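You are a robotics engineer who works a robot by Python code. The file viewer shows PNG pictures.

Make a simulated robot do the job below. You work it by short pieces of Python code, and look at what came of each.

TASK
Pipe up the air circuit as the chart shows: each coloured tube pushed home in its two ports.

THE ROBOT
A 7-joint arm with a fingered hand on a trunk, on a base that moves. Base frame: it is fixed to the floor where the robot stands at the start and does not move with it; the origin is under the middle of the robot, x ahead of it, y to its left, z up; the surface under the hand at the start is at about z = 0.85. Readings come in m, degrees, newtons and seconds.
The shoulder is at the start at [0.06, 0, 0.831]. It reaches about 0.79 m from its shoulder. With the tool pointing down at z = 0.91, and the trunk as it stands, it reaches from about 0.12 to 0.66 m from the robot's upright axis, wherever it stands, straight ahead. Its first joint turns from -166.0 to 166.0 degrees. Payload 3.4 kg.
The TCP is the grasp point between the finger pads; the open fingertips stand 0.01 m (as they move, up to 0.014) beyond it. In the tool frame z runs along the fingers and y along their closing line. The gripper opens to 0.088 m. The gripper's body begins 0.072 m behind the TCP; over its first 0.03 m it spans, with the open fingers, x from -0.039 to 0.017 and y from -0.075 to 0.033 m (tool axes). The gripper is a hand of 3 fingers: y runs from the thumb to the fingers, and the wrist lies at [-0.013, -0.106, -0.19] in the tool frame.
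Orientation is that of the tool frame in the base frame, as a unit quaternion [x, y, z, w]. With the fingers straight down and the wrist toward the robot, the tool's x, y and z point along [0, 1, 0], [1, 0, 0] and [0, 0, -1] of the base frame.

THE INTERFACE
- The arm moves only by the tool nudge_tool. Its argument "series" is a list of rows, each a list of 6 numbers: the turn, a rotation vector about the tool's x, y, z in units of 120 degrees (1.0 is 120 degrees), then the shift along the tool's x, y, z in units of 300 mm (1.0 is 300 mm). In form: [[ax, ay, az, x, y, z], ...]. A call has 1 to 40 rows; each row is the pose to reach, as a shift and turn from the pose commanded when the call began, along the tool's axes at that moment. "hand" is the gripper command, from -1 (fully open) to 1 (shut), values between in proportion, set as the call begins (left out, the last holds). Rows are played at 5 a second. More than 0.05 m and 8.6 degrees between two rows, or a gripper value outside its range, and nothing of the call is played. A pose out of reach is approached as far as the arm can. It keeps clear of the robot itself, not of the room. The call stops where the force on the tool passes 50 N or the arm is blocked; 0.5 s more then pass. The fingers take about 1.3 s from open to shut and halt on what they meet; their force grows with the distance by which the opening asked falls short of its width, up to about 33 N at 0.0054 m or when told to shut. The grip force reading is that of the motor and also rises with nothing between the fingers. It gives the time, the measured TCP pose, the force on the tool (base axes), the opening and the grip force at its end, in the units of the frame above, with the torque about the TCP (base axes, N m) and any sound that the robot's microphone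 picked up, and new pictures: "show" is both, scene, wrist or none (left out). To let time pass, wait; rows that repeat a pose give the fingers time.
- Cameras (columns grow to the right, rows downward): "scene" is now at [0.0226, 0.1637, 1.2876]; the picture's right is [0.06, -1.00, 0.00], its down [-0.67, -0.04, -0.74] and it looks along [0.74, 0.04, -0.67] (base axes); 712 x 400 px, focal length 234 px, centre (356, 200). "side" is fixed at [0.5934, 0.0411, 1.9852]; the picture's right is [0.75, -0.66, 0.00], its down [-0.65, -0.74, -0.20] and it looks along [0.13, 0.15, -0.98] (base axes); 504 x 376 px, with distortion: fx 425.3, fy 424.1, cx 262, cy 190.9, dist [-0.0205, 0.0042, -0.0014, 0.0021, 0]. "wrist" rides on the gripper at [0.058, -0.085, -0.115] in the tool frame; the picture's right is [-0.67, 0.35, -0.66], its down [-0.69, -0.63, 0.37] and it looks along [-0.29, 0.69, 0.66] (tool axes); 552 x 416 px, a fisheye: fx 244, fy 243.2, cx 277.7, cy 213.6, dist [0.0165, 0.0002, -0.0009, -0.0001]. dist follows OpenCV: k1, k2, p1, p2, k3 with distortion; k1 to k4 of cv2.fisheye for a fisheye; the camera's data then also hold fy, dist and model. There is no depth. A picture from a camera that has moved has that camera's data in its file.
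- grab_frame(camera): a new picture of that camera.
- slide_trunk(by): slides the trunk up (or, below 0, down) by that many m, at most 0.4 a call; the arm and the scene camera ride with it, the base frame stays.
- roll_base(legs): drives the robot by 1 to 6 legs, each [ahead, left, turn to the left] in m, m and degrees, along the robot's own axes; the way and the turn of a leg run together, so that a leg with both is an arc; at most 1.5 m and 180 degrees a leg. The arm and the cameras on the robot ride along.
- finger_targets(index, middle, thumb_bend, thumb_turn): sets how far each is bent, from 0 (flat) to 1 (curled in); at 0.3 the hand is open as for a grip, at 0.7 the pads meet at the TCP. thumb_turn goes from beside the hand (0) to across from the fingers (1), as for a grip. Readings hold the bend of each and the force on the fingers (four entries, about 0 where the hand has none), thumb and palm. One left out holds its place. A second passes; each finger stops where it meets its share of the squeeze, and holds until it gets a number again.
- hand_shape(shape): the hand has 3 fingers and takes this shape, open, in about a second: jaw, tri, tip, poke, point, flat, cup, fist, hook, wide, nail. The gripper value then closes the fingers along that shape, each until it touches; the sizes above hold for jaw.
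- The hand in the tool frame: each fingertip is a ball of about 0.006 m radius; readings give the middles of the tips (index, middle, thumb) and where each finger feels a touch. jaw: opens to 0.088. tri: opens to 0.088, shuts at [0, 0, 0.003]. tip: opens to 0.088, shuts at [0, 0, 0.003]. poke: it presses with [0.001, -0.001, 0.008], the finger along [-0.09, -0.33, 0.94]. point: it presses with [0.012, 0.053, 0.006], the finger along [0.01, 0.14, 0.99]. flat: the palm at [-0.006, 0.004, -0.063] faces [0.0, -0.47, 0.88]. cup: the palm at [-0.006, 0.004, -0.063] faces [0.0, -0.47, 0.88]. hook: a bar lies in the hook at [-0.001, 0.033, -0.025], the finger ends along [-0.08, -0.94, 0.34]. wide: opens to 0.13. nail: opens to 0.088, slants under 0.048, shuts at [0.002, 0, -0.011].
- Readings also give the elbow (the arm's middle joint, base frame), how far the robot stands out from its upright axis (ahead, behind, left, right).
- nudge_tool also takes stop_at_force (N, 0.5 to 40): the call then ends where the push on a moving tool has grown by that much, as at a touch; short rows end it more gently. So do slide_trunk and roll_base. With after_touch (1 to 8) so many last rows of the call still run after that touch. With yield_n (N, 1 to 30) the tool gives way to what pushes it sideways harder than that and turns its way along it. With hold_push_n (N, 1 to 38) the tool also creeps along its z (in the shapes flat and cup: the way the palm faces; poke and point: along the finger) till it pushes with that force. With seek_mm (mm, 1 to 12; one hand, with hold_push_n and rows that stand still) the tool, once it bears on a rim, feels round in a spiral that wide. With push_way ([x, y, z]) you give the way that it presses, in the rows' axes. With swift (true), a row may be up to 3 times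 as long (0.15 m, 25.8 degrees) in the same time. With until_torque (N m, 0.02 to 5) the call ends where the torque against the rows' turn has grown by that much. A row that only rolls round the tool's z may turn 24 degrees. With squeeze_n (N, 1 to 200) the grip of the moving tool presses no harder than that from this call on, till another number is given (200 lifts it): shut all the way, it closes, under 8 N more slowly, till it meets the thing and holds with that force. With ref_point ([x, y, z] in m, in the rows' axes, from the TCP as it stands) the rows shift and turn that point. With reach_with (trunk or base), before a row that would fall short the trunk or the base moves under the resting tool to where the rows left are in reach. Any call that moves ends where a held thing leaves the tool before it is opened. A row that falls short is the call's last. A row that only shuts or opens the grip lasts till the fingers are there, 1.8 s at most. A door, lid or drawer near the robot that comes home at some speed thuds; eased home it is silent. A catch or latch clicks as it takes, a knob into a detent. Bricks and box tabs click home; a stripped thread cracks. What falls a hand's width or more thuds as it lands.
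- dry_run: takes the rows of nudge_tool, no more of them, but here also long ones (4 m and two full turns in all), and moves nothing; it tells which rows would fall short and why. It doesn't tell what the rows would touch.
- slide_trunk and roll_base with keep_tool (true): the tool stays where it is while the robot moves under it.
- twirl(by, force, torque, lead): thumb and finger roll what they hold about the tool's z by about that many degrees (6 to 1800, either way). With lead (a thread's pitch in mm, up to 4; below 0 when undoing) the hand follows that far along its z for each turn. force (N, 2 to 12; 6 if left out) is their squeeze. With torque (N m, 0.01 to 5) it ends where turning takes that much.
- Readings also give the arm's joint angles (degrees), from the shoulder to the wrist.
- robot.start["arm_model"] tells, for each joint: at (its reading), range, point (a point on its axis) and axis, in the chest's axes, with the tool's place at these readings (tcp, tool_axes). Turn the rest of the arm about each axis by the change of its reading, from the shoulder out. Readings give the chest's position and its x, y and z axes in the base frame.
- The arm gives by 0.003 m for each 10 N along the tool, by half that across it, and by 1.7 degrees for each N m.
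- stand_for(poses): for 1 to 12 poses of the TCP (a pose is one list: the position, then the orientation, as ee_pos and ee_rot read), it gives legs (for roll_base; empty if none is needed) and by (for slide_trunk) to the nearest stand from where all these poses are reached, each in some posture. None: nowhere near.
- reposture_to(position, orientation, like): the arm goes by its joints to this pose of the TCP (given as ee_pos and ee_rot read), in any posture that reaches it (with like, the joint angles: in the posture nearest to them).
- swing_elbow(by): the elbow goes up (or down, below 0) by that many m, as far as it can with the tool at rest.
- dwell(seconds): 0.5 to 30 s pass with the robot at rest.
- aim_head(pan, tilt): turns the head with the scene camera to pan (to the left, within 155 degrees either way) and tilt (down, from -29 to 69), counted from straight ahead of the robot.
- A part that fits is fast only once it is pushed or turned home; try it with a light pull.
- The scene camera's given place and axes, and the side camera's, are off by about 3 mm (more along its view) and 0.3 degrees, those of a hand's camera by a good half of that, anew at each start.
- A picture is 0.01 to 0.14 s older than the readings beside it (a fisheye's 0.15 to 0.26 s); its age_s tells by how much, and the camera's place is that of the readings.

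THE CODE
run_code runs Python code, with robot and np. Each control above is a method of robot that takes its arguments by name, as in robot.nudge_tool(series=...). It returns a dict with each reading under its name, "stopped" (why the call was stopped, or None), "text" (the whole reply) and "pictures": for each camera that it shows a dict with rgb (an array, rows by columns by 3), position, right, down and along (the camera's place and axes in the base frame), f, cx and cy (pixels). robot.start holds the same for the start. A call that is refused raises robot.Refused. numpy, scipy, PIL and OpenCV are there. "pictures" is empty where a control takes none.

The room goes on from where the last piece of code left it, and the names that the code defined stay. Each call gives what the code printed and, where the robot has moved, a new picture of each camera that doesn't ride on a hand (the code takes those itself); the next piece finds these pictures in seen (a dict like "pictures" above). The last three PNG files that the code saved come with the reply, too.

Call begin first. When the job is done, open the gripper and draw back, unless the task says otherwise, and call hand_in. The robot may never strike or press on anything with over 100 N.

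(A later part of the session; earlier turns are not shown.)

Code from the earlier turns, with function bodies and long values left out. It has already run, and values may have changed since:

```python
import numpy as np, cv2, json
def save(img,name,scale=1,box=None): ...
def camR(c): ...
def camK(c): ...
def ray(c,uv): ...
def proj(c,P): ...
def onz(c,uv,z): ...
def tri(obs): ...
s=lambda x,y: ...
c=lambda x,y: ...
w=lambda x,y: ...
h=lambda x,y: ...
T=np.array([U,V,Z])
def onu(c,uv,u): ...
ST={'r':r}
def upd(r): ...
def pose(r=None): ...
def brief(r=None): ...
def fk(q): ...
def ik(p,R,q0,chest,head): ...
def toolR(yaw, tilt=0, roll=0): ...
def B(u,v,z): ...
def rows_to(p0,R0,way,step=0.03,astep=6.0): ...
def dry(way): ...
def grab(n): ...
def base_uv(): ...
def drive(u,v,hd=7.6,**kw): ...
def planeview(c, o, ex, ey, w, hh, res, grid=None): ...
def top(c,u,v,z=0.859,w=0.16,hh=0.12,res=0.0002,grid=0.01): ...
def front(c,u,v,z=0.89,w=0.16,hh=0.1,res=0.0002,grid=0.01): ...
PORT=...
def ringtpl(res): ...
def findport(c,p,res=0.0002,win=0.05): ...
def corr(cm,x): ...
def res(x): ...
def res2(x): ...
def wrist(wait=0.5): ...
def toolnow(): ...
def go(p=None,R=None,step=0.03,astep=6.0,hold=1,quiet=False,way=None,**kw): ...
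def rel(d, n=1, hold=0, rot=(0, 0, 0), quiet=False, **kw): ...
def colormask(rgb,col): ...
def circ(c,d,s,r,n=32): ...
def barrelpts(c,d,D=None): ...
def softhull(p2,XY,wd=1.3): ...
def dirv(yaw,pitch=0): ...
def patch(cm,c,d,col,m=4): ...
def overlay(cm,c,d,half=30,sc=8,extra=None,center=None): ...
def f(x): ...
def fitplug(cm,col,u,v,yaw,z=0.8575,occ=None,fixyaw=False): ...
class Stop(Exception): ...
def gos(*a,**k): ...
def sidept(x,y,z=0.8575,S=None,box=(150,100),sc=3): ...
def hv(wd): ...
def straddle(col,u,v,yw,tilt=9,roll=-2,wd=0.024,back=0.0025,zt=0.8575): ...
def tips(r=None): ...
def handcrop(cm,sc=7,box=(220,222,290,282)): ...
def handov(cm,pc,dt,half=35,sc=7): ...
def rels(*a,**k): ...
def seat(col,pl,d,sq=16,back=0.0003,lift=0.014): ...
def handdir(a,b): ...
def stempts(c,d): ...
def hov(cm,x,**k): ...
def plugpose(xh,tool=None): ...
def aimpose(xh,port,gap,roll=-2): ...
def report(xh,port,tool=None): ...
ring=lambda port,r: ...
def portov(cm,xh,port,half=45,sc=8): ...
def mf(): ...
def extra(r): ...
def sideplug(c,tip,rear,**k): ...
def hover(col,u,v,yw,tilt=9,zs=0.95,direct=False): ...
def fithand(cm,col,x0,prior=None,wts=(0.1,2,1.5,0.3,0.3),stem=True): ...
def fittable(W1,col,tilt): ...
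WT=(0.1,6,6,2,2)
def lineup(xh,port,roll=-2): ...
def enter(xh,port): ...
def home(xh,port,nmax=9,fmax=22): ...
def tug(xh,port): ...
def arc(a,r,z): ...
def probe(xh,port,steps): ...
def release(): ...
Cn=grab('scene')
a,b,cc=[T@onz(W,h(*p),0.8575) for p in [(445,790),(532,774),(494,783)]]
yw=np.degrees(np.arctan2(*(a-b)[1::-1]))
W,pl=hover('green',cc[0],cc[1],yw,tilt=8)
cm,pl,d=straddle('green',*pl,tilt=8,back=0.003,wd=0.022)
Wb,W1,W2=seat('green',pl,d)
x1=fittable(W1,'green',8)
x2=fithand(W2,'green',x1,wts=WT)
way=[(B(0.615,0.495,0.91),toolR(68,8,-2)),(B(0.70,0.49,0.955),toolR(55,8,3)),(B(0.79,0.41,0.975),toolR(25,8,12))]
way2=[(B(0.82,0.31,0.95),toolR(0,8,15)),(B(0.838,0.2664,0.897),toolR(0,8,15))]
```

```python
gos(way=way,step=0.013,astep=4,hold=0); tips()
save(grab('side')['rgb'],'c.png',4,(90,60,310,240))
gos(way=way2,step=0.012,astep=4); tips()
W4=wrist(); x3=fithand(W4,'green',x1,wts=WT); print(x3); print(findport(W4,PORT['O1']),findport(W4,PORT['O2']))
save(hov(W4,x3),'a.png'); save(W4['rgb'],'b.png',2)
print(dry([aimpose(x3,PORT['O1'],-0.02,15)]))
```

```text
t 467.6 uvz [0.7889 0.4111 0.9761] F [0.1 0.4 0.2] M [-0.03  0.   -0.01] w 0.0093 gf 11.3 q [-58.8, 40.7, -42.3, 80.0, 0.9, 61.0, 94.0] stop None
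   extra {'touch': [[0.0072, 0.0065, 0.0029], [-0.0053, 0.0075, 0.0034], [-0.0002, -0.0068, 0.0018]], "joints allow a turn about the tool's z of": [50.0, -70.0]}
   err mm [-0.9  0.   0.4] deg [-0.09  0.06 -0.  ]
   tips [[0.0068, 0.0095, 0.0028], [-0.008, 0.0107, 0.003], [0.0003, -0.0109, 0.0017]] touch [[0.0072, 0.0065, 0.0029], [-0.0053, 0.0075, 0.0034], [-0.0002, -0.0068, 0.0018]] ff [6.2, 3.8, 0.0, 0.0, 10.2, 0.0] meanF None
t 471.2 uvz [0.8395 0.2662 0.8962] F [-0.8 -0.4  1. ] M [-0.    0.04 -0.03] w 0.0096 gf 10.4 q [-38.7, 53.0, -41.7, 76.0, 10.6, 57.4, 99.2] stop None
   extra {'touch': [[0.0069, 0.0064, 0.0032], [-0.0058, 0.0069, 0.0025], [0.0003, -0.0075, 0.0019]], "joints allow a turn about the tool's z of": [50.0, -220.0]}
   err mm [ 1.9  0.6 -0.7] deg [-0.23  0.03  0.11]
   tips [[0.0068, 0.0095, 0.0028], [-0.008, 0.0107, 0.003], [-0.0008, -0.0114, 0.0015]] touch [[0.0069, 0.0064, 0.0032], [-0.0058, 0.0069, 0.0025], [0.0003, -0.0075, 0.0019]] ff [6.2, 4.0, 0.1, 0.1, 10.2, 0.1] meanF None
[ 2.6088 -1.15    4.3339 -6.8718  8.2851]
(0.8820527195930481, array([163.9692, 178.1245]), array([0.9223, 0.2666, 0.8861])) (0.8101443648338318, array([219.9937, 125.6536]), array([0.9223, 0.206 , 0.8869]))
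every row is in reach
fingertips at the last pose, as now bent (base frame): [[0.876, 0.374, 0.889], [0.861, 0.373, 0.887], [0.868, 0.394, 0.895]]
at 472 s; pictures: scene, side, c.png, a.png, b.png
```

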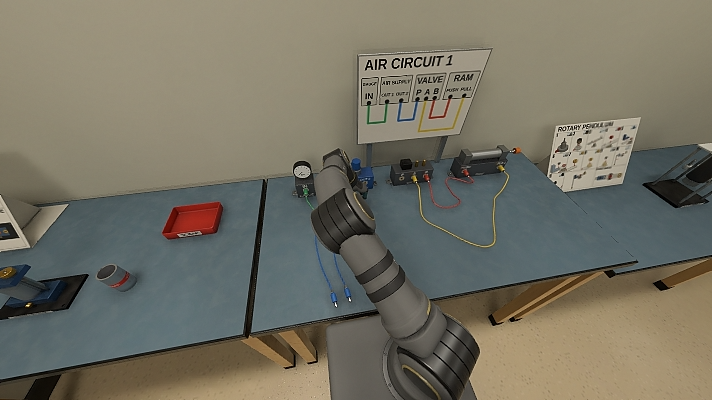

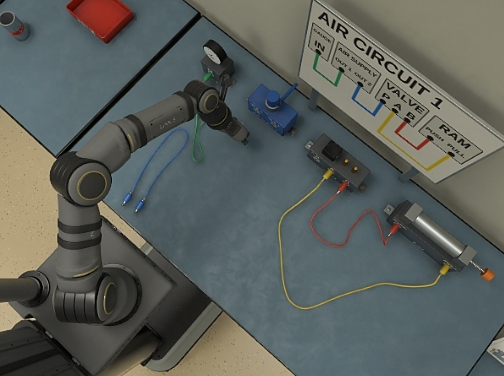

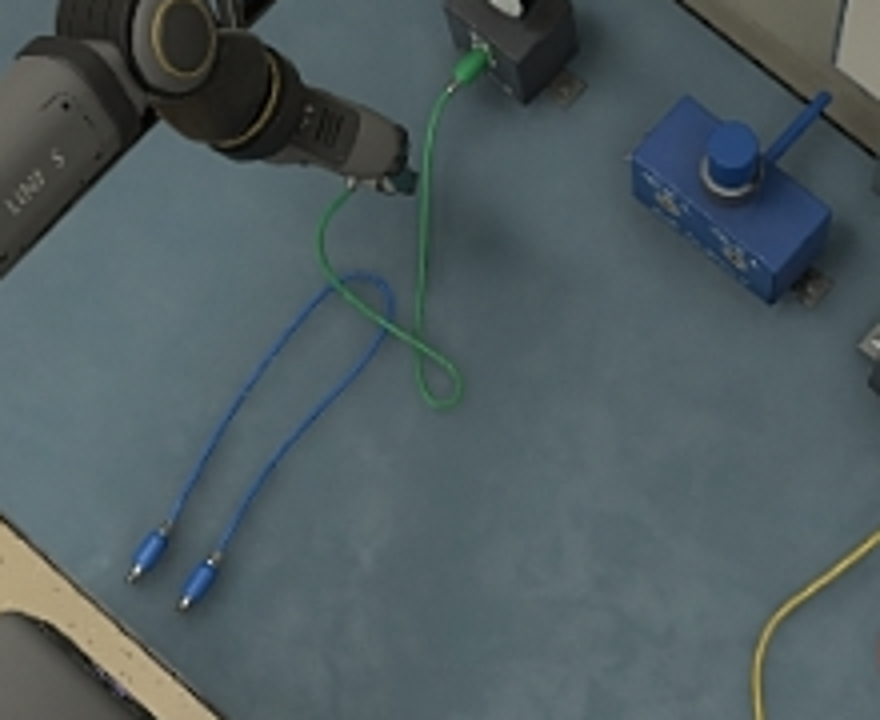

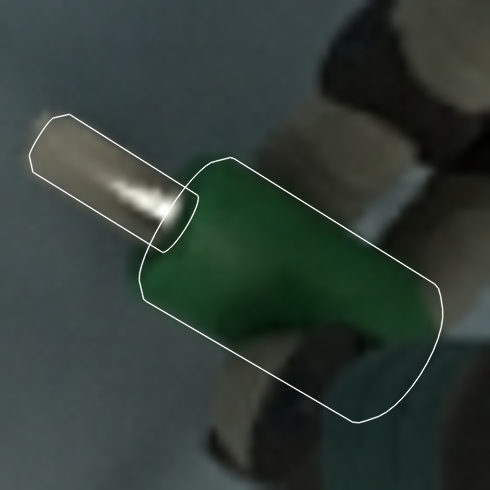

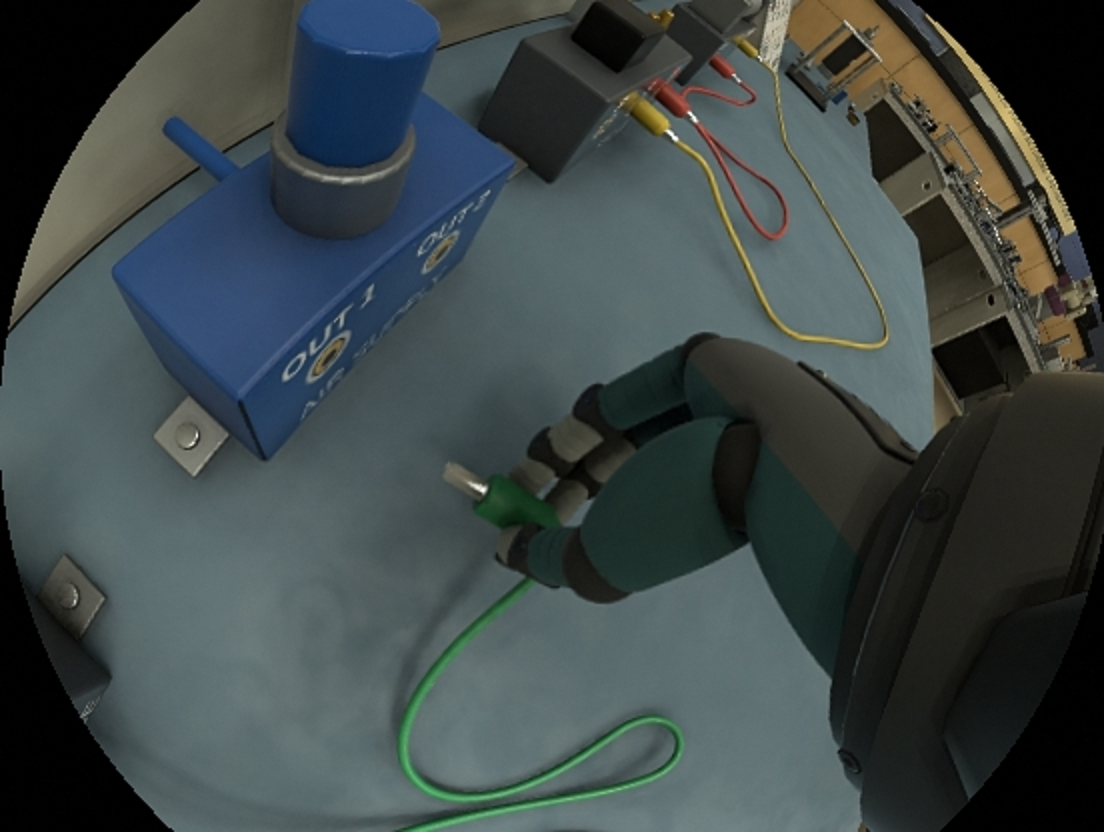

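```python
def plugin(xh,port,roll):
    lineup(xh,port,roll=roll); e=enter(xh,port)
    ims=[portov(wrist(0),xh,port,half=40,sc=6)]; hd=None
    if e[0]>3.0:
        r=rel([0.003,0,0],n=2,hold=2,stop_at_force=6,quiet=True); print(mf(),r['stopped']); e=report(xh,port)
        if mf()[0]>-6.5 and e[0]>4:
            hd=home(xh,port); print(hd); ims.append(portov(wrist(0),xh,port,half=40,sc=6))
            if hd: print(tug(xh,port))
    save(np.hstack(ims),'a.png'); return hd
xh=x3+[0.4,0.1,0,0,0]; port=PORT['O1']=[0.9220,0.2664,0.8893]
plugin(xh,port,15)
```

```text
tip-port mm [-21.94  -2.26   0.33] yaw,pitch [-0.2  0. ]
   tip-port mm [-14.93  -1.44   1.29] yaw,pitch [-0.2 -0.2]
   tip-port mm [-11.39  -1.     0.73] yaw,pitch [-0.1 -0. ]
   tip-port mm [-4.49  0.24  0.87] yaw,pitch [-0.2 -0. ]
stopped in row 9: the force on the tool changed by as much as was asked; the commanded pose now lies on the row's line, as far along as the tool got None
   tip-port mm [ 4.42 -0.29  0.95] yaw,pitch [-0.1  0. ]
F [-1.7 -0.2  0. ]
   tips [[0.0078, 0.0096, 0.0039], [-0.0083, 0.0103, 0.0027], [-0.0003, -0.0118, 0.002]] touch [[0.0075, 0.0059, 0.0032], [-0.0065, 0.0069, 0.0028], [0.0003, -0.0076, 0.0032]] ff [6.6, 4.5, 0.0, 0.0, 11.2, 0.0] meanF [-1.61, -0.42, 0.0]
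[-3.4 -1.5 -0.5] None
   tip-port mm [7.13 0.33 1.01] yaw,pitch [-0.1 -0.1]
[-5.5 -1.4 -1.3] 15.9 {}   tip-port mm [ 7.33 -0.5   1.14] yaw,pitch [-0.3 -0.2]
[-9.3 -1.9 -0.7] 15.4 {}   tip-port mm [ 8.91 -1.45 -0.34] yaw,pitch [-0.3 -0.2]
[-12.3  -1.5  -0.6] 16.6 {}   tip-port mm [ 9.52 -0.57  0.55] yaw,pitch [-0.2 -0.3]
[-10.   -0.9  -0.6] 16.1 {'heard': 'snap'}   tip-port mm [12.6  -0.76  0.05] yaw,pitch [-0.3 -0.4]
   tips [[0.0069, 0.0103, 0.0034], [-0.0077, 0.0113, 0.0032], [-0.0016, -0.0109, 0.0026]] touch [[0.0061, 0.0063, 0.0031], [-0.0054, 0.0082, 0.0035], [0.0005, -0.0076, 0.0013]] ff [8.8, 9.9, 0.0, 0.0, 15.4, 0.0] meanF [-9.79, -2.21, -0.63]
snap
[-10.2  -1.1  -0.3] {}   tip-port mm [13.96 -0.17 -0.84] yaw,pitch [-0.3 -0.3]
[-5.3 -1.3 -0.4] {}   tip-port mm [13.16 -0.81 -0.19] yaw,pitch [-0.2 -0. ]
[1.7 0.1 0.3] {}   tip-port mm [11.71 -0.57  0.73] yaw,pitch [-0.1  0. ]
[ 5.7  0.5 -0.2] {}   tip-port mm [10.56  0.76  0.62] yaw,pitch [ 0. -0.]
relaxed [ 1.9  0.2 -0.5]
True
at 488 s; pictures: scene, side, a.png
```

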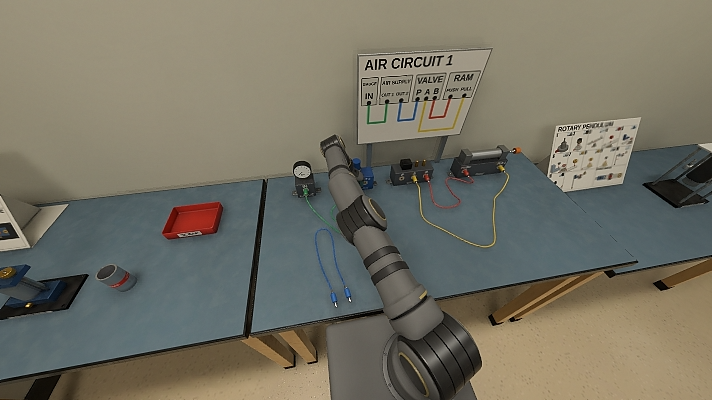

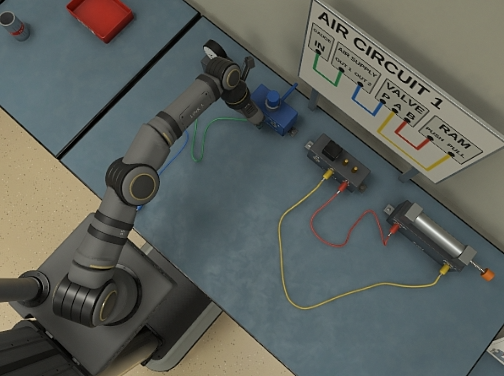

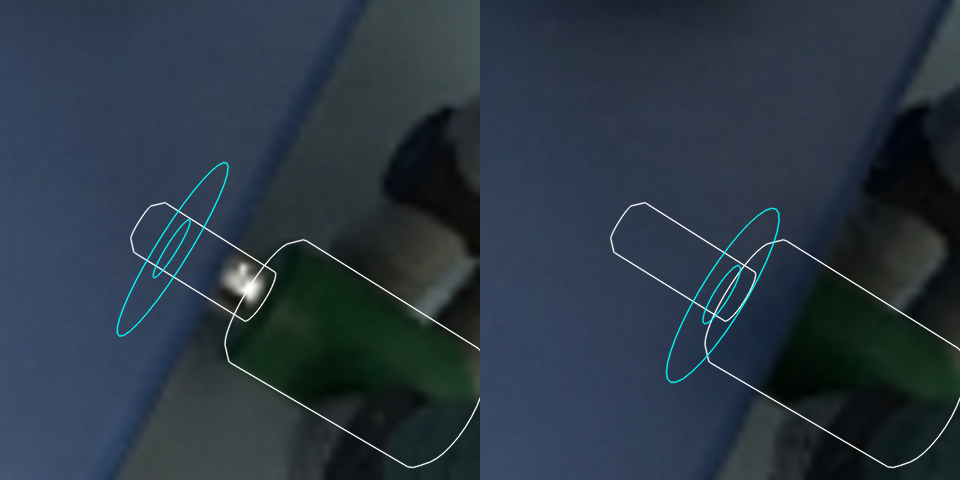

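```python
rel([0.001,0,0],n=1,hold=1,quiet=True)
release()
gos(B(0.83,0.26,0.96),toolR(10,20,5))
W=wrist(); save(top(W,0.90,0.2664,0.8892,w=0.08,hh=0.08,res=0.000125),'a.png')
gos(B(0.76,0.30,0.99),toolR(70,8,-2),quiet=True)
r=drive(0.10,0.20); assert not r['stopped']
way=[(B(0.55,0.34,0.98),toolR(130,8,-2)),(B(0.525,0.365,0.95),toolR(183,8,-2))]
print(dry(way+[(B(0.5165,0.375,0.86),toolR(183,8,-2))]))
Sn=grab('side'); save(Sn['rgb'],'c.png',4,(90,60,310,240))
```

```text
[ 0.2 -0.1 -0.2] {}
None {}
t 494.5 uvz [0.8284 0.2597 0.9578] F [ 0.3  0.2 -0.6] M [ 0.01 -0.   -0.02] w 0.0275 gf 0.1 q [-56.1, 41.4, -53.5, 95.2, -2.7, 41.7, 104.8] stop None
   extra {"joints allow a turn about the tool's z of": [100.0, -360.0]}
   err mm [-1.3 -1.4 -1.3] deg [ 0.03 -0.17  0.03]
t 499.4 uvz [0.5978 0.2928 0.9919] F [ 0.4  0.  -0.4] M [-0.01  0.01  0.01] w 0.0275 gf 0.1 q [-63.6, 9.7, -50.9, 120.6, -27.0, 18.6, 61.3] stop None
base (array([0.1007, 0.2087]), 7.8)
every row is in reach
fingertips at the last pose, as now bent (base frame): [[0.453, 0.461, 0.857], [0.467, 0.462, 0.856], [0.467, 0.42, 0.855]]
at 499 s; pictures: scene, side, a.png, c.png
```

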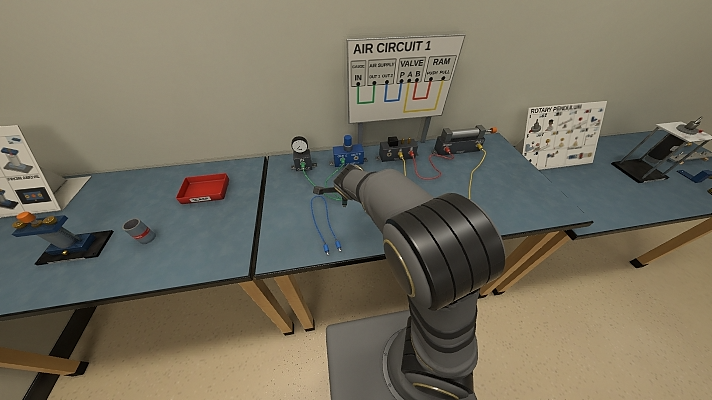

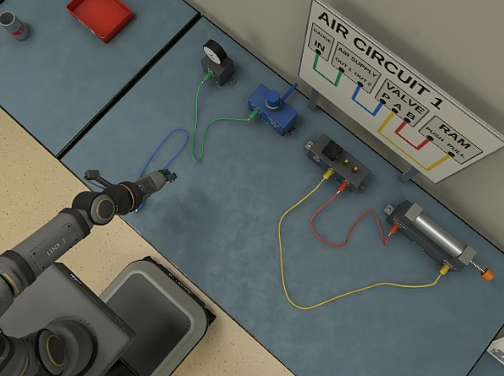

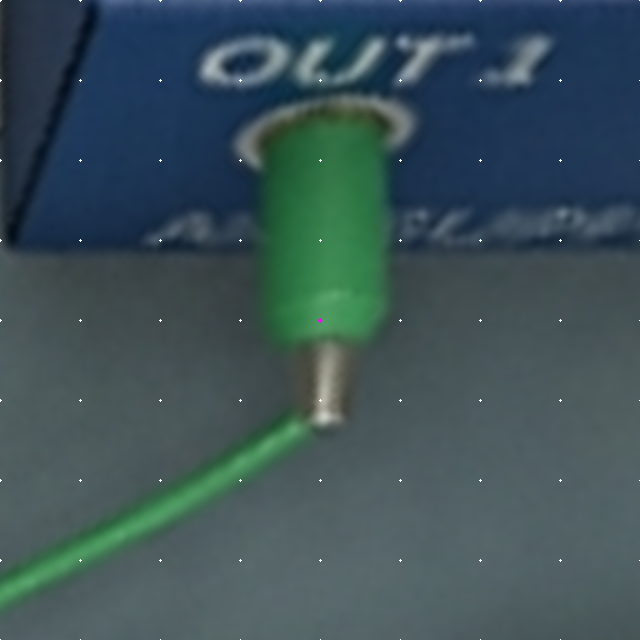

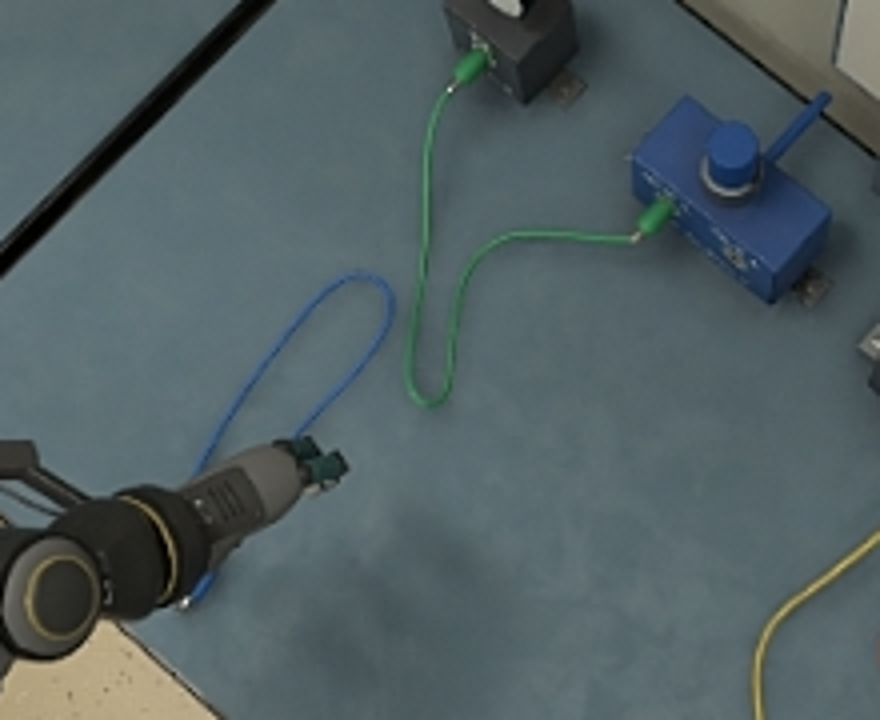

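```python
gos(way=way,step=0.02,astep=6)
W,pl=hover('blue',0.5165,0.375,183,tilt=8,direct=True)
save(W['rgb'],'b.png',2)
save(overlay(W,B(pl[0],pl[1],0.8575),dirv(pl[2]),half=50,sc=6),'a.png')
save((colormask(W['rgb'],'blue')*255).astype(np.uint8),'c.png',4,(170,200,330,330))
```

```text
t 503.8 uvz [0.5256 0.3658 0.9482] F [-0.6 -0.3  0.3] M [-0.01  0.02 -0.01] w 0.0275 gf 0.0 q [-15.9, 26.6, -10.8, 101.6, 48.7, 67.5, -110.1] stop None
   extra {"joints allow a turn about the tool's z of": [60.0, -120.0]}
   err mm [ 0.2  0.8 -1.5] deg [-0.29 -0.05  0.12]
t 504.9 uvz [0.5289 0.3642 0.9002] F [0.5 0.  1. ] M [-0.02  0.    0.  ] w 0.0275 gf 0.1 q [-13.9, 33.2, -9.1, 101.9, 51.8, 63.3, -116.3] stop None
   extra {"joints allow a turn about the tool's z of": [70.0, -130.0]}
   err mm [-1.2 -0.1  1.2] deg [ 0.19 -0.15  0.05]
hover fit (np.float64(0.5155588928179722), np.float64(0.37407572815685564), np.float64(187.84868462400055))
at 505 s; pictures: scene, side, b.png, a.png, c.png
```

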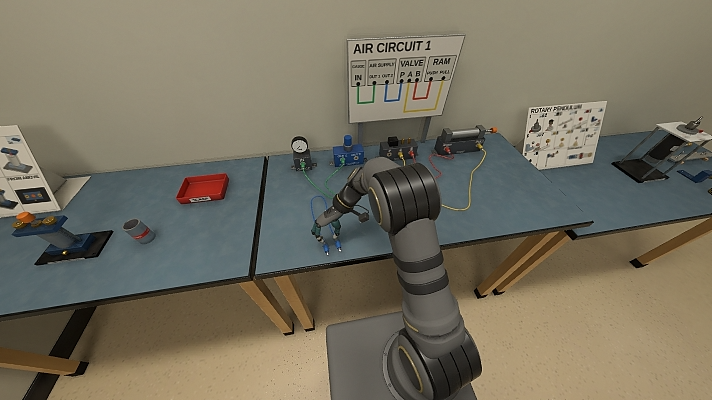

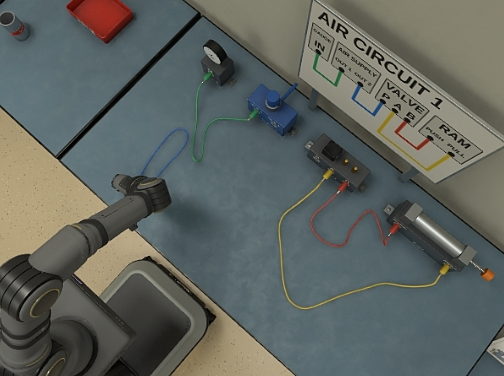

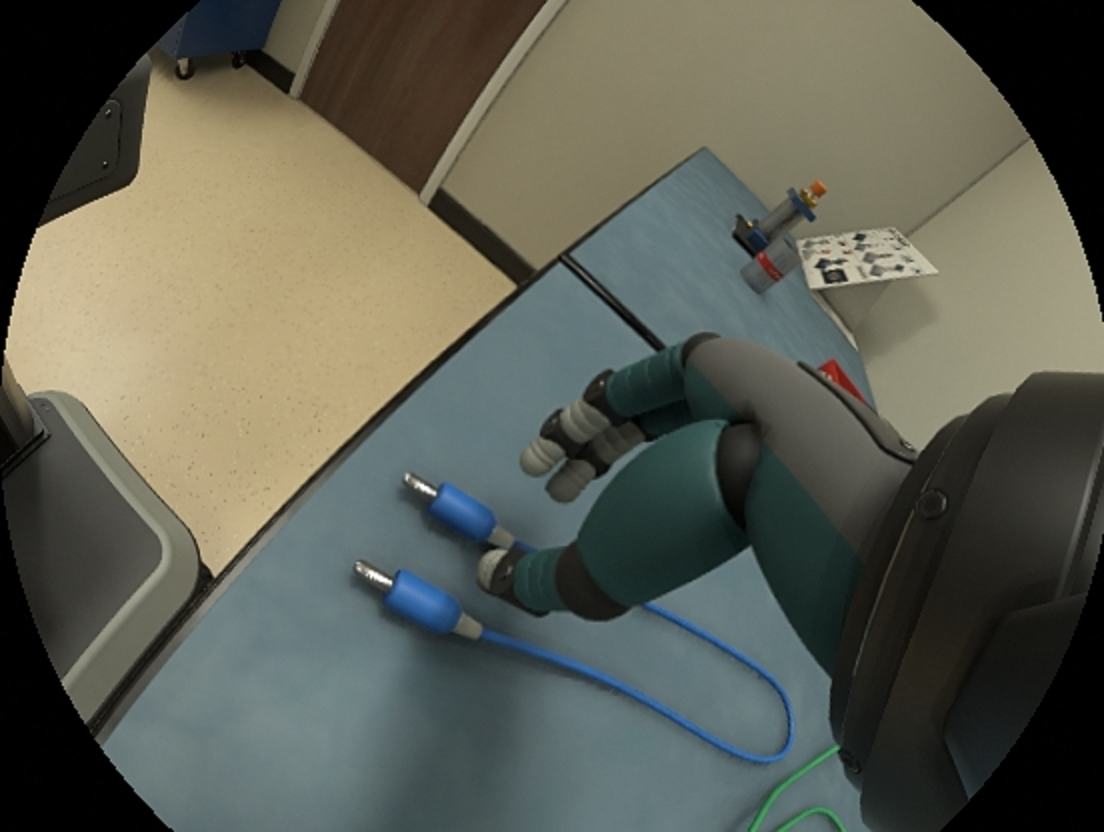

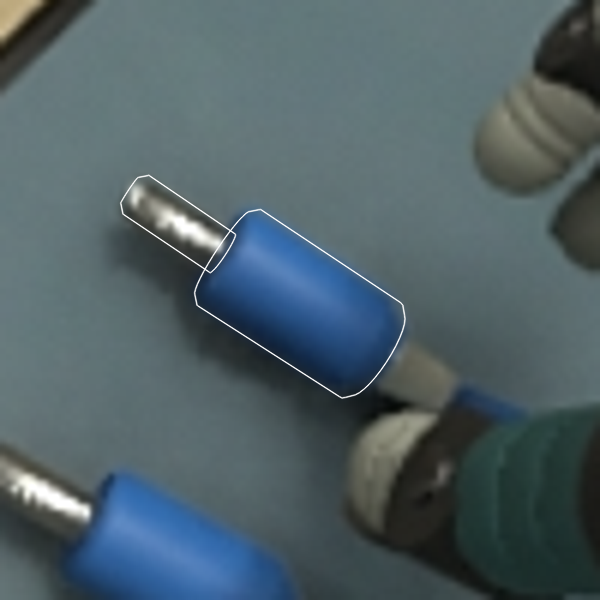

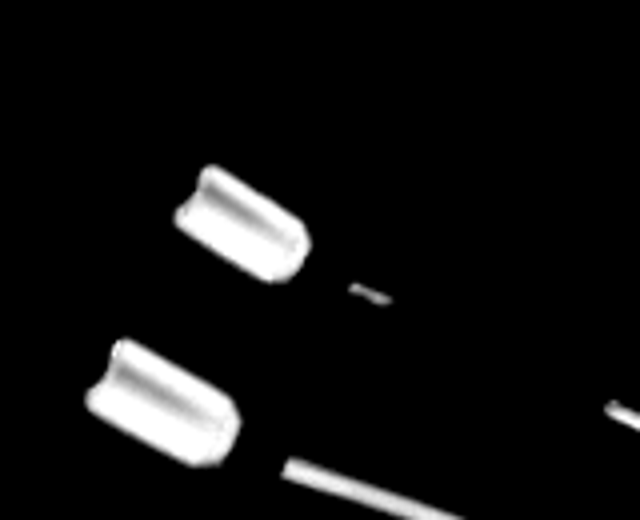

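```python
_cm=colormask
def colormask(rgb,col):
    if col!='blue': return _cm(rgb,col)
    f=rgb.astype(np.float32); r,g,b=f[...,0],f[...,1],f[...,2]
    return np.clip(((b-0.5*(r+g))/(r+g+b+20)-0.055)/(0.19-0.055),0,1)
cm,pl,d=straddle('blue',*pl,tilt=8,back=0.0025,wd=0.022)
Wb,W1,W2=seat('blue',pl,d)
x1=fittable(W1,'blue',8); x2=fithand(W2,'blue',x1,wts=WT); print(x1,x2)
save(np.hstack([hov(c_,x_,sc=6) for c_,x_ in zip((W1,W2),(x1,x2))]),'a.png')
way=[(B(0.525,0.38,0.91),toolR(182,8,-2)),(B(0.56,0.40,0.98),toolR(140,8,-2)),(B(0.61,0.38,1.02),toolR(90,8,-2))]
way2=[(B(0.63,0.32,1.02),toolR(40,8,-2)),(B(0.63,0.26,1.0),toolR(0,8,-2))]
print(dry(way+way2))
```

```text
plug 0.517 0.3756 188.2 shift [2.5437 0.0942 0.    ] z 0.8704609997440755
fz 0.7
   tips [[0.007, 0.0161, 0.0027], [-0.008, 0.017, 0.0028], [0.0004, -0.0172, 0.002]] touch [None, [-0.0111, 0.0155, 0.0099], None] ff [0.0, 0.9, 0.0, 0.0, 0.1, 0.1] meanF [-0.63, -0.65, 0.7]
z 0.8606932157530527 in tool [ 0.0032 -0.0013  0.0036] yaw 190.9666867561624
t 513.6 uvz [0.5207 0.3763 0.8601] F [ 0.2 -0.9  1.7] M [-0.01 -0.01  0.01] w 0.0088 gf 11.0 q [-14.0, 39.5, -6.6, 100.2, 51.9, 61.2, -121.1] stop None
   extra {'mean force': [0.21, 0.13, 1.53], 'touch': [[0.0074, 0.008, 0.0041], [-0.0062, 0.008, 0.004], [0.0, -0.0066, 0.0032]], "joints allow a turn about the tool's z of": [80.0, -130.0]}
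   tips [[0.0065, 0.0118, 0.0031], [-0.0068, 0.0107, 0.0021], [-0.0008, -0.0099, 0.0032]] touch [[0.0074, 0.008, 0.0041], [-0.0062, 0.008, 0.004], [0.0, -0.0066, 0.0032]] ff [4.5, 7.7, 0.0, 0.1, 10.5, 0.0] meanF [0.21, 0.13, 1.53]
   tips [[0.0065, 0.0118, 0.0031], [-0.0064, 0.0113, 0.0035], [-0.0008, -0.0099, 0.0032]] touch [[0.0073, 0.0073, 0.0035], [-0.0048, 0.0082, 0.0029], [0.0013, -0.0063, 0.0031]] ff [4.6, 6.0, 0.0, 0.0, 10.4, 0.0] meanF [-0.07, -0.17, -0.11]
[ 4.1814 -0.2319  4.2996 -3.5554  8.004 ] [ 4.241  -0.2472  4.2948 -3.4972  8.0822]
would fall short: row 12 (row 12: joint 6 at its end (1 is at the shoulder); short by 0.014 m and 149.0 degrees; another posture of the arm reaches the last pose; with reach_with the robot looks for a place from which the rows are in reach)
fingertips at the last pose, as now bent (base frame): [[0.599, 0.331, 0.999], [0.586, 0.33, 0.996], [0.59, 0.352, 0.997]]
at 516 s; pictures: scene, side, a.png
```

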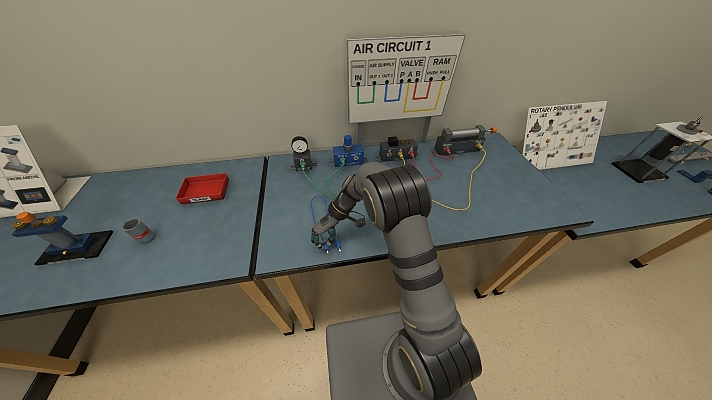

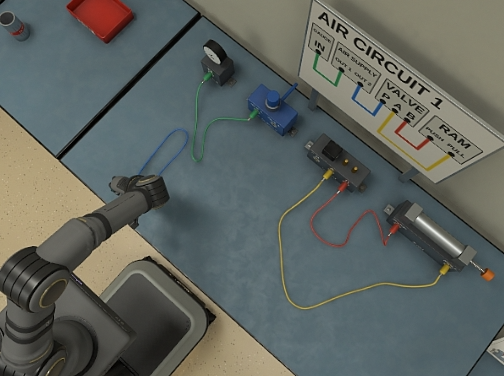

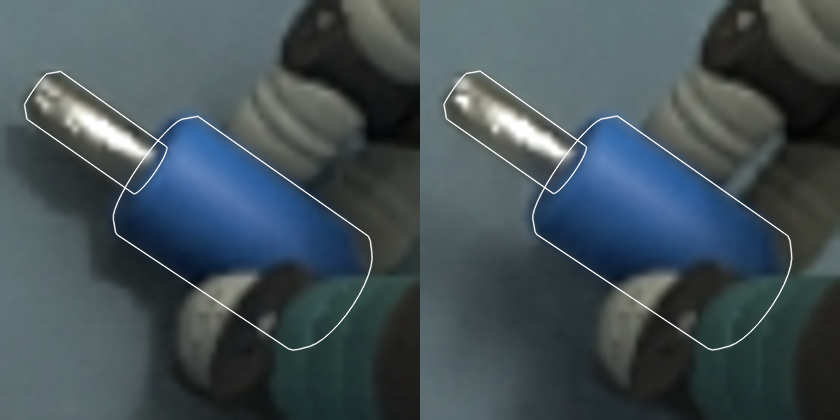

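```python
way=[(B(0.525,0.38,0.905),toolR(184,8,-2)),(B(0.55,0.40,0.96),toolR(140,8,-2)),(B(0.59,0.385,0.995),toolR(90,8,-2))]
print(dry(way))
gos(way=way,step=0.013,astep=5,hold=0); tips()
W3=wrist(); print(fithand(W3,'blue',x1,wts=WT))
way2=[(B(0.62,0.32,1.0),toolR(40,8,-2)),(B(0.63,0.24,0.98),toolR(0,8,-2))]
t=dry(way2); print(t); assert t.startswith('every')
gos(way=way2,step=0.013,astep=5,hold=0); tips()
W3=wrist(); x3=fithand(W3,'blue',x1,wts=WT); print(x3); save(hov(W3,x3),'a.png'); save(W3['rgb'],'b.png',2)
save(grab('scene')['rgb'],'c.png',5,(260,140,440,280))
```

```text
every row is in reach
fingertips at the last pose, as now bent (base frame): [[0.545, 0.469, 0.993], [0.546, 0.455, 0.99], [0.524, 0.459, 0.991]]
t 520.8 uvz [0.588  0.3862 0.9955] F [-0.1 -0.2  0.5] M [ 0.01 -0.02 -0.01] w 0.0087 gf 12.0 q [-70.1, 12.9, -49.4, 116.8, -1.0, 15.9, 28.1] stop None
   extra {'touch': [[0.0072, 0.0083, 0.0042], [-0.0044, 0.0084, 0.0033], [-0.0005, -0.0052, 0.0031]], "joints allow a turn about the tool's z of": [130.0, 0.0]}
   err mm [-2.3  1.2  0.2] deg [-0.65 -0.22  0.1 ]
   tips [[0.0066, 0.0111, 0.0034], [-0.0073, 0.0111, 0.0027], [-0.0004, -0.0096, 0.0015]] touch [[0.0072, 0.0083, 0.0042], [-0.0044, 0.0084, 0.0033], [-0.0005, -0.0052, 0.0031]] ff [4.5, 5.9, 0.0, 0.1, 10.2, 0.0] meanF None
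[ 4.2632 -0.3982  4.412  -3.7748  8.2988]
every row is in reach
fingertips at the last pose, as now bent (base frame): [[0.603, 0.311, 0.976], [0.589, 0.309, 0.974], [0.593, 0.331, 0.976]]
t 525.6 uvz [0.6315 0.2409 0.9787] F [0.  0.9 0.5] M [ 0.03 -0.01 -0.01] w 0.0087 gf 11.1 q [-64.2, 57.3, -72.7, 86.6, 15.5, 65.6, 92.4] stop None
   extra {'touch': [[0.0066, 0.0067, 0.0041], [-0.0057, 0.0069, 0.0028], [-0.0003, -0.0079, 0.0033]], "joints allow a turn about the tool's z of": [80.0, -80.0]}
   err mm [ 2.1  0.7 -1.8] deg [0.19 0.19 0.29]
   tips [[0.0066, 0.0111, 0.0034], [-0.0086, 0.0102, 0.0028], [-0.0003, -0.0106, 0.0028]] touch [[0.0066, 0.0067, 0.0041], [-0.0057, 0.0069, 0.0028], [-0.0003, -0.0079, 0.0033]] ff [4.7, 4.4, 0.0, 0.1, 9.3, 0.1] meanF None
[ 3.2291 -0.6673  4.6178 -4.241   8.6157]
at 527 s; pictures: scene, side, a.png, b.png, c.png
```

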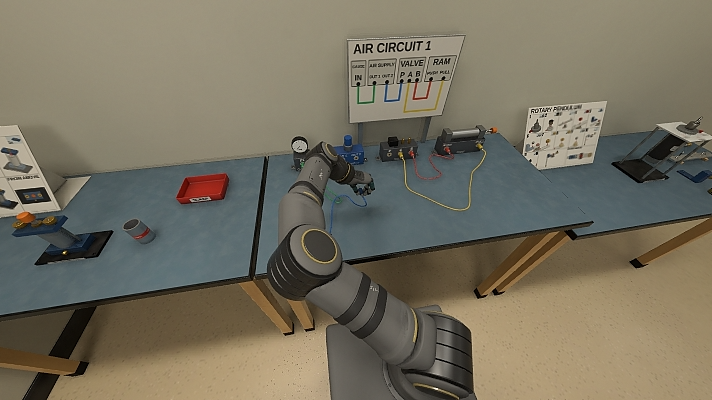

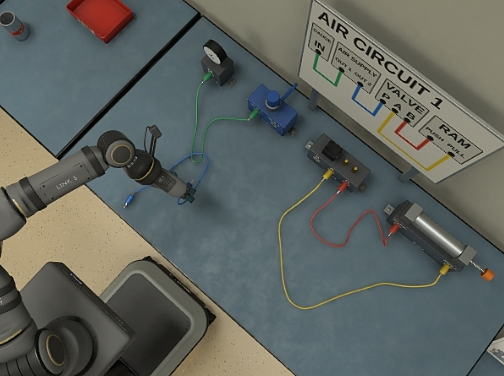

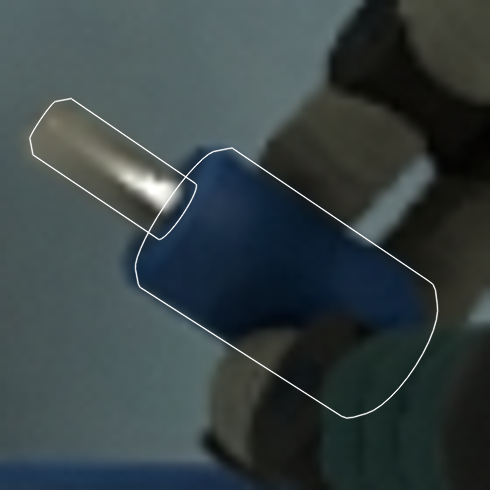

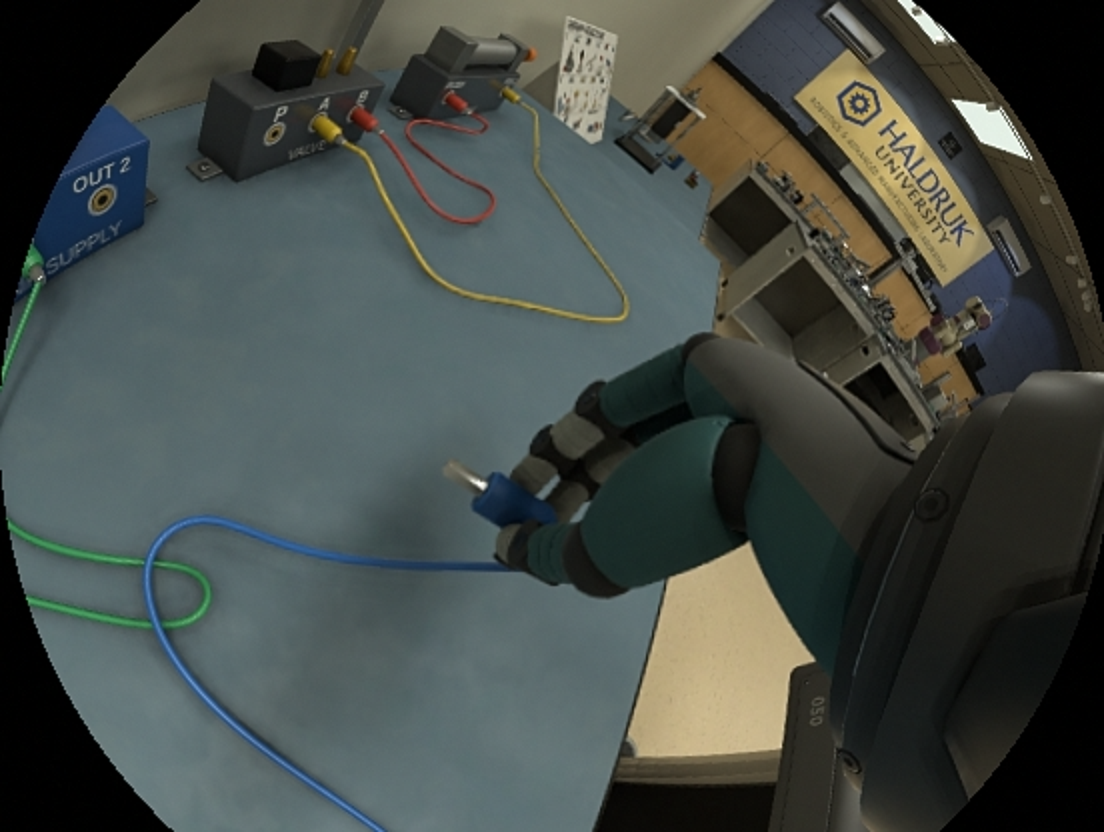

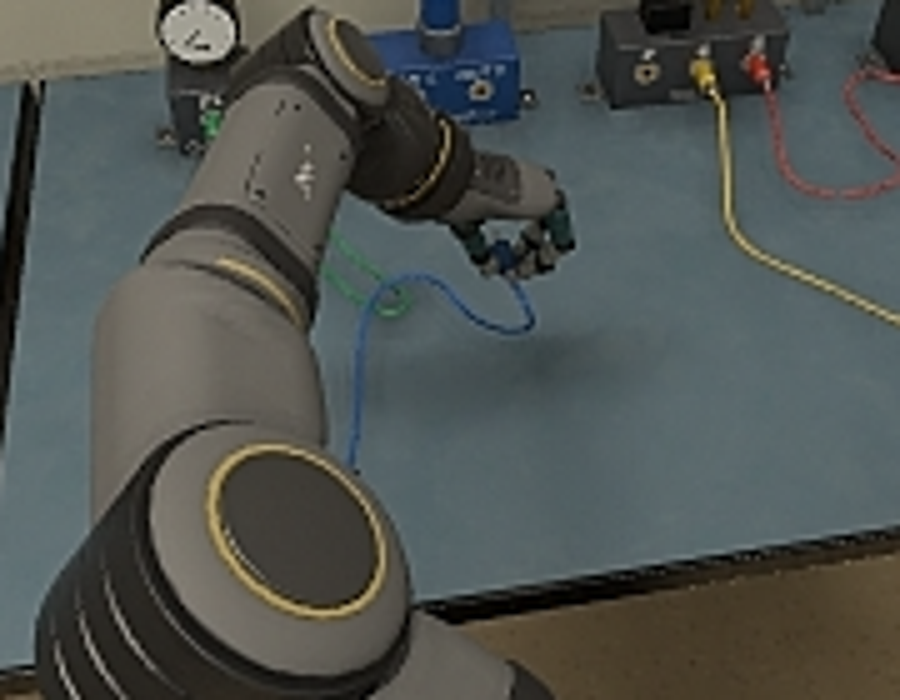

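```python
gos(B(0.625,0.13,0.935),toolR(0,8,-2),step=0.013,hold=0); tips()
r=drive(0.258,0.175); assert not r['stopped']; tips()
gos(B(0.84,0.0562,0.896),toolR(3,8,-2),step=0.01); tips()
W4=wrist(); x3=fithand(W4,'blue',x1,wts=WT); print(x3); print(findport(W4,PORT['P']))
save(hov(W4,x3),'a.png'); save(W4['rgb'],'b.png',2)
print(dry([aimpose(x3,PORT['P'],-0.02,-2)]))
```

```text
t 529.5 uvz [0.6242 0.1313 0.9344] F [ 0.6 -0.4 -0.7] M [ 0.02 -0.    0.02] w 0.0087 gf 10.7 q [-54.3, 56.2, -69.7, 97.9, 16.4, 48.5, 84.1] stop None
   extra {'touch': [[0.0075, 0.0069, 0.0041], [-0.0057, 0.0067, 0.002], [0.0005, -0.0064, 0.0036]], "joints allow a turn about the tool's z of": [110.0, -70.0]}
   err mm [ 0.2 -0.1  0.2] deg [ 0.18  0.06 -0.31]
   tips [[0.0066, 0.0111, 0.0034], [-0.0086, 0.0102, 0.0028], [-0.0003, -0.0106, 0.0028]] touch [[0.0075, 0.0069, 0.0041], [-0.0057, 0.0067, 0.002], [0.0005, -0.0064, 0.0036]] ff [4.8, 4.5, 0.0, 0.1, 9.2, 0.1] meanF None
t 531.2 uvz [0.7781 0.0966 0.9344] F [-0.2 -0.8  0.8] M [ 0.01 -0.01  0.  ] w 0.0091 gf 11.3 q [-54.3, 56.3, -69.7, 97.8, 16.4, 48.5, 84.2] stop None
   extra {'touch': [[0.0074, 0.0066, 0.0031], [-0.0058, 0.0072, 0.003], [-0.0004, -0.0067, 0.0036]]}
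base (array([0.2531, 0.1721]), 7.4)
   tips [[0.0066, 0.0111, 0.0034], [-0.0086, 0.0102, 0.0028], [-0.0003, -0.0106, 0.0028]] touch [[0.0074, 0.0066, 0.0031], [-0.0058, 0.0072, 0.003], [-0.0004, -0.0067, 0.0036]] ff [4.9, 4.3, 0.0, 0.0, 9.5, 0.0] meanF None
t 533.5 uvz [0.8396 0.0547 0.8971] F [ 0.8 -0.  -0.8] M [-0.   -0.02  0.01] w 0.0091 gf 11.5 q [-37.1, 64.4, -61.5, 81.4, 19.1, 46.0, 80.2] stop None
   extra {'touch': [[0.0067, 0.007, 0.0029], [-0.0057, 0.0072, 0.0028], [-0.0003, -0.0068, 0.0033]], "joints allow a turn about the tool's z of": [50.0, -190.0]}
   err mm [-0.1 -0.5  1.2] deg [ 0.15 -0.05  0.12]
   tips [[0.0064, 0.011, 0.0019], [-0.0086, 0.0102, 0.0028], [-0.0003, -0.0106, 0.0028]] touch [[0.0067, 0.007, 0.0029], [-0.0057, 0.0072, 0.0028], [-0.0003, -0.0068, 0.0033]] ff [4.8, 4.7, 0.0, 0.1, 9.8, 0.0] meanF None
[ 3.4778 -0.619   4.5819 -4.0963  8.5174]
(0.8771800398826599, array([162.5903, 176.8719]), array([0.9226, 0.0588, 0.8909]))
every row is in reach
fingertips at the last pose, as now bent (base frame): [[0.904, 0.167, 0.893], [0.889, 0.167, 0.889], [0.896, 0.188, 0.89]]
at 534 s; pictures: scene, side, a.png, b.png
```

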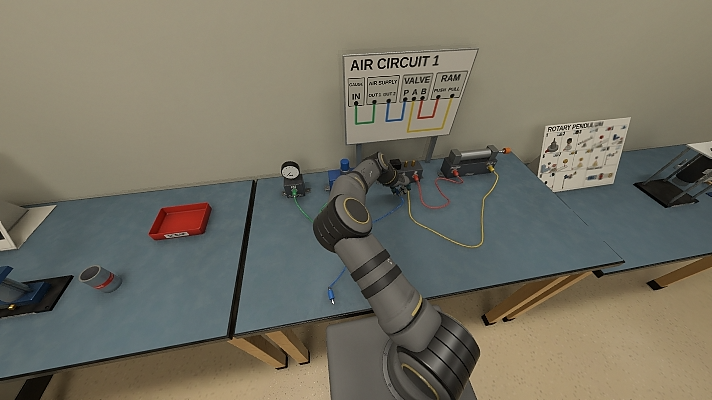

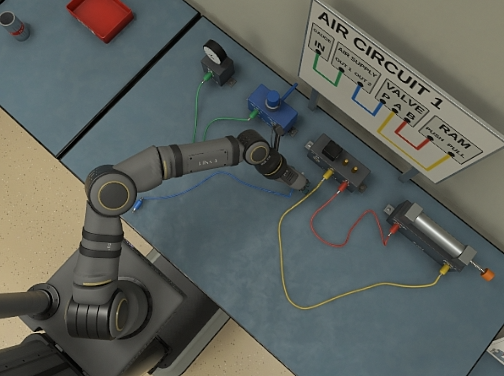

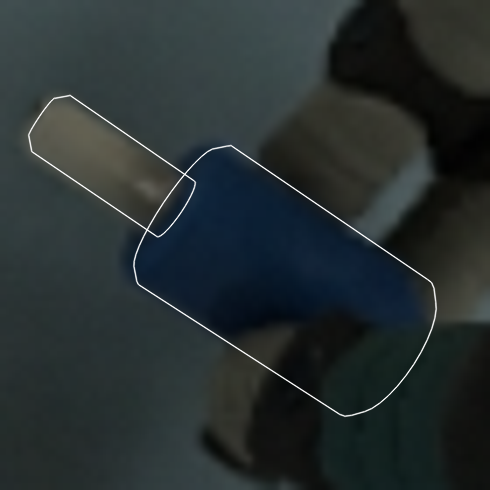

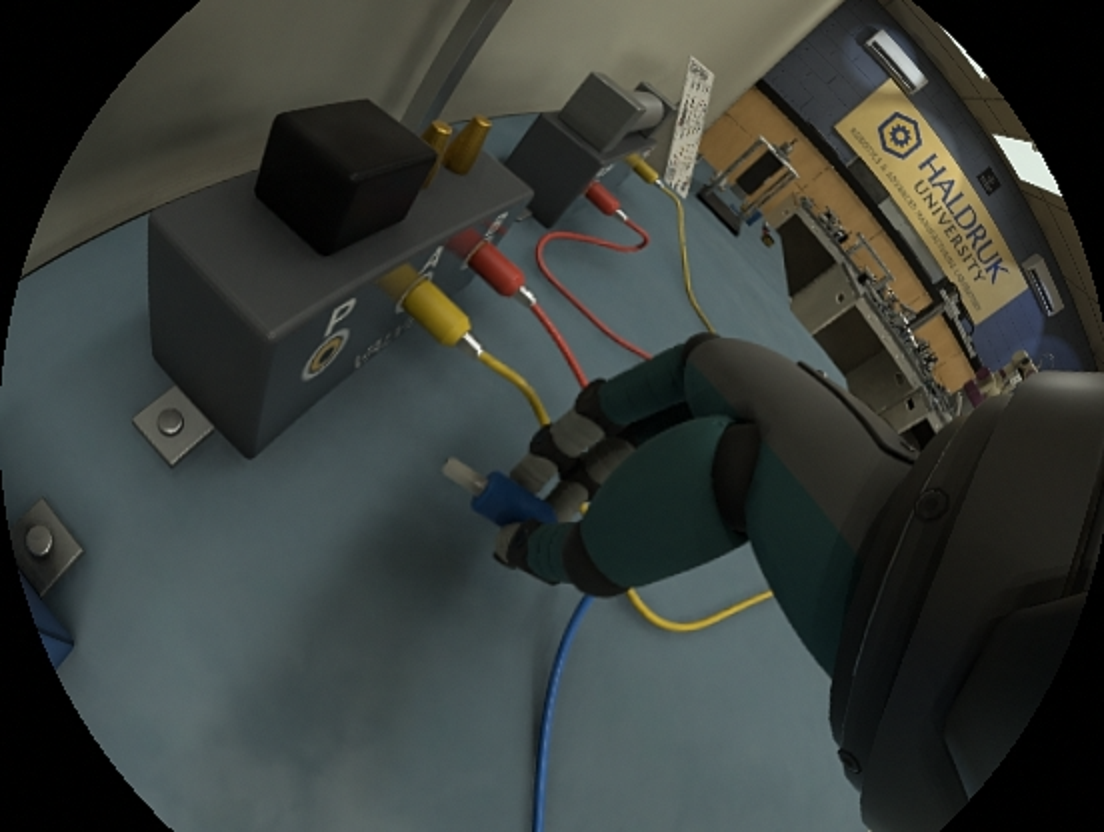

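```python
xh=x3+[0.5,0,0,0,0]; port=PORT['P']=[0.9226,0.0566,0.8895]
plugin(xh,port,-2)
```

```text
tip-port mm [-21.4   -0.37  -0.64] yaw,pitch [-0.3  0. ]
   tip-port mm [-15.72   1.82  -0.59] yaw,pitch [-0.2  0.2]
   tip-port mm [-10.49  -0.82  -1.49] yaw,pitch [-0.3  0.2]
   tip-port mm [-3.84 -0.16  1.1 ] yaw,pitch [-0.2  0.1]
stopped in row 9: the force on the tool changed by as much as was asked; the commanded pose now lies on the row's line, as far along as the tool got None
   tip-port mm [ 5.48 -0.95  1.4 ] yaw,pitch [-0.3  0.2]
F [-0.9 -0.3  0.4]
   tips [[0.0068, 0.0108, 0.0031], [-0.0068, 0.0113, 0.0026], [-0.0001, -0.011, 0.0031]] touch [[0.0069, 0.0065, 0.0042], [-0.0048, 0.0077, 0.0033], [-0.0001, -0.0075, 0.0027]] ff [5.1, 6.7, 0.0, 0.0, 10.2, 0.1] meanF [-0.89, -0.42, 0.41]
[-3.1 -0.3  0. ] None
   tip-port mm [7.55 0.39 0.92] yaw,pitch [-0.3  0.1]
[-6.  -0.7  0.3] 16.4 {}   tip-port mm [ 7.75 -0.85  0.67] yaw,pitch [-0.5  0. ]
[-8.8 -0.1  0.5] 16.4 {}   tip-port mm [ 9.77 -1.12  1.58] yaw,pitch [-0.5  0. ]
[-10.8  -0.3   0.4] 16.0 {}   tip-port mm [11.23 -0.87  2.49] yaw,pitch [-0.4  0. ]
[-13.3  -0.    0.2] 15.8 {}   tip-port mm [11.64 -0.45  0.47] yaw,pitch [-0.5 -0.1]
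[-10.2  -0.4   0.3] 16.3 {'heard': 'snap'}   tip-port mm [15.15 -0.66  0.5 ] yaw,pitch [-0.5  0. ]
   tips [[0.0059, 0.0106, 0.0032], [-0.0078, 0.0112, 0.0028], [-0.0006, -0.0102, 0.0015]] touch [[0.0056, 0.007, 0.003], [-0.007, 0.0085, 0.0036], [-0.0011, -0.0063, 0.0031]] ff [8.3, 10.1, 0.0, 0.1, 15.4, 0.0] meanF [-10.08, -1.73, 0.32]
snap
[-12.8  -1.2   0.4] {}   tip-port mm [15.41 -0.59  0.34] yaw,pitch [-0.5 -0. ]
[-7.5  0.5  0.5] {}   tip-port mm [16.08 -0.13  0.55] yaw,pitch [-0.4  0.2]
[-2.   0.2  0.5] {}   tip-port mm [13.46  0.46  1.44] yaw,pitch [-0.2  0.3]
[0.9 0.8 0.8] {}   tip-port mm [13.34 -0.56  0.92] yaw,pitch [-0.1  0.2]
[3.7 0.4 0.7] {}   tip-port mm [12.26  0.19  0.41] yaw,pitch [-0.1  0.3]
relaxed [0.7 1.4 0.3]
True
at 552 s; pictures: scene, side, a.png
```

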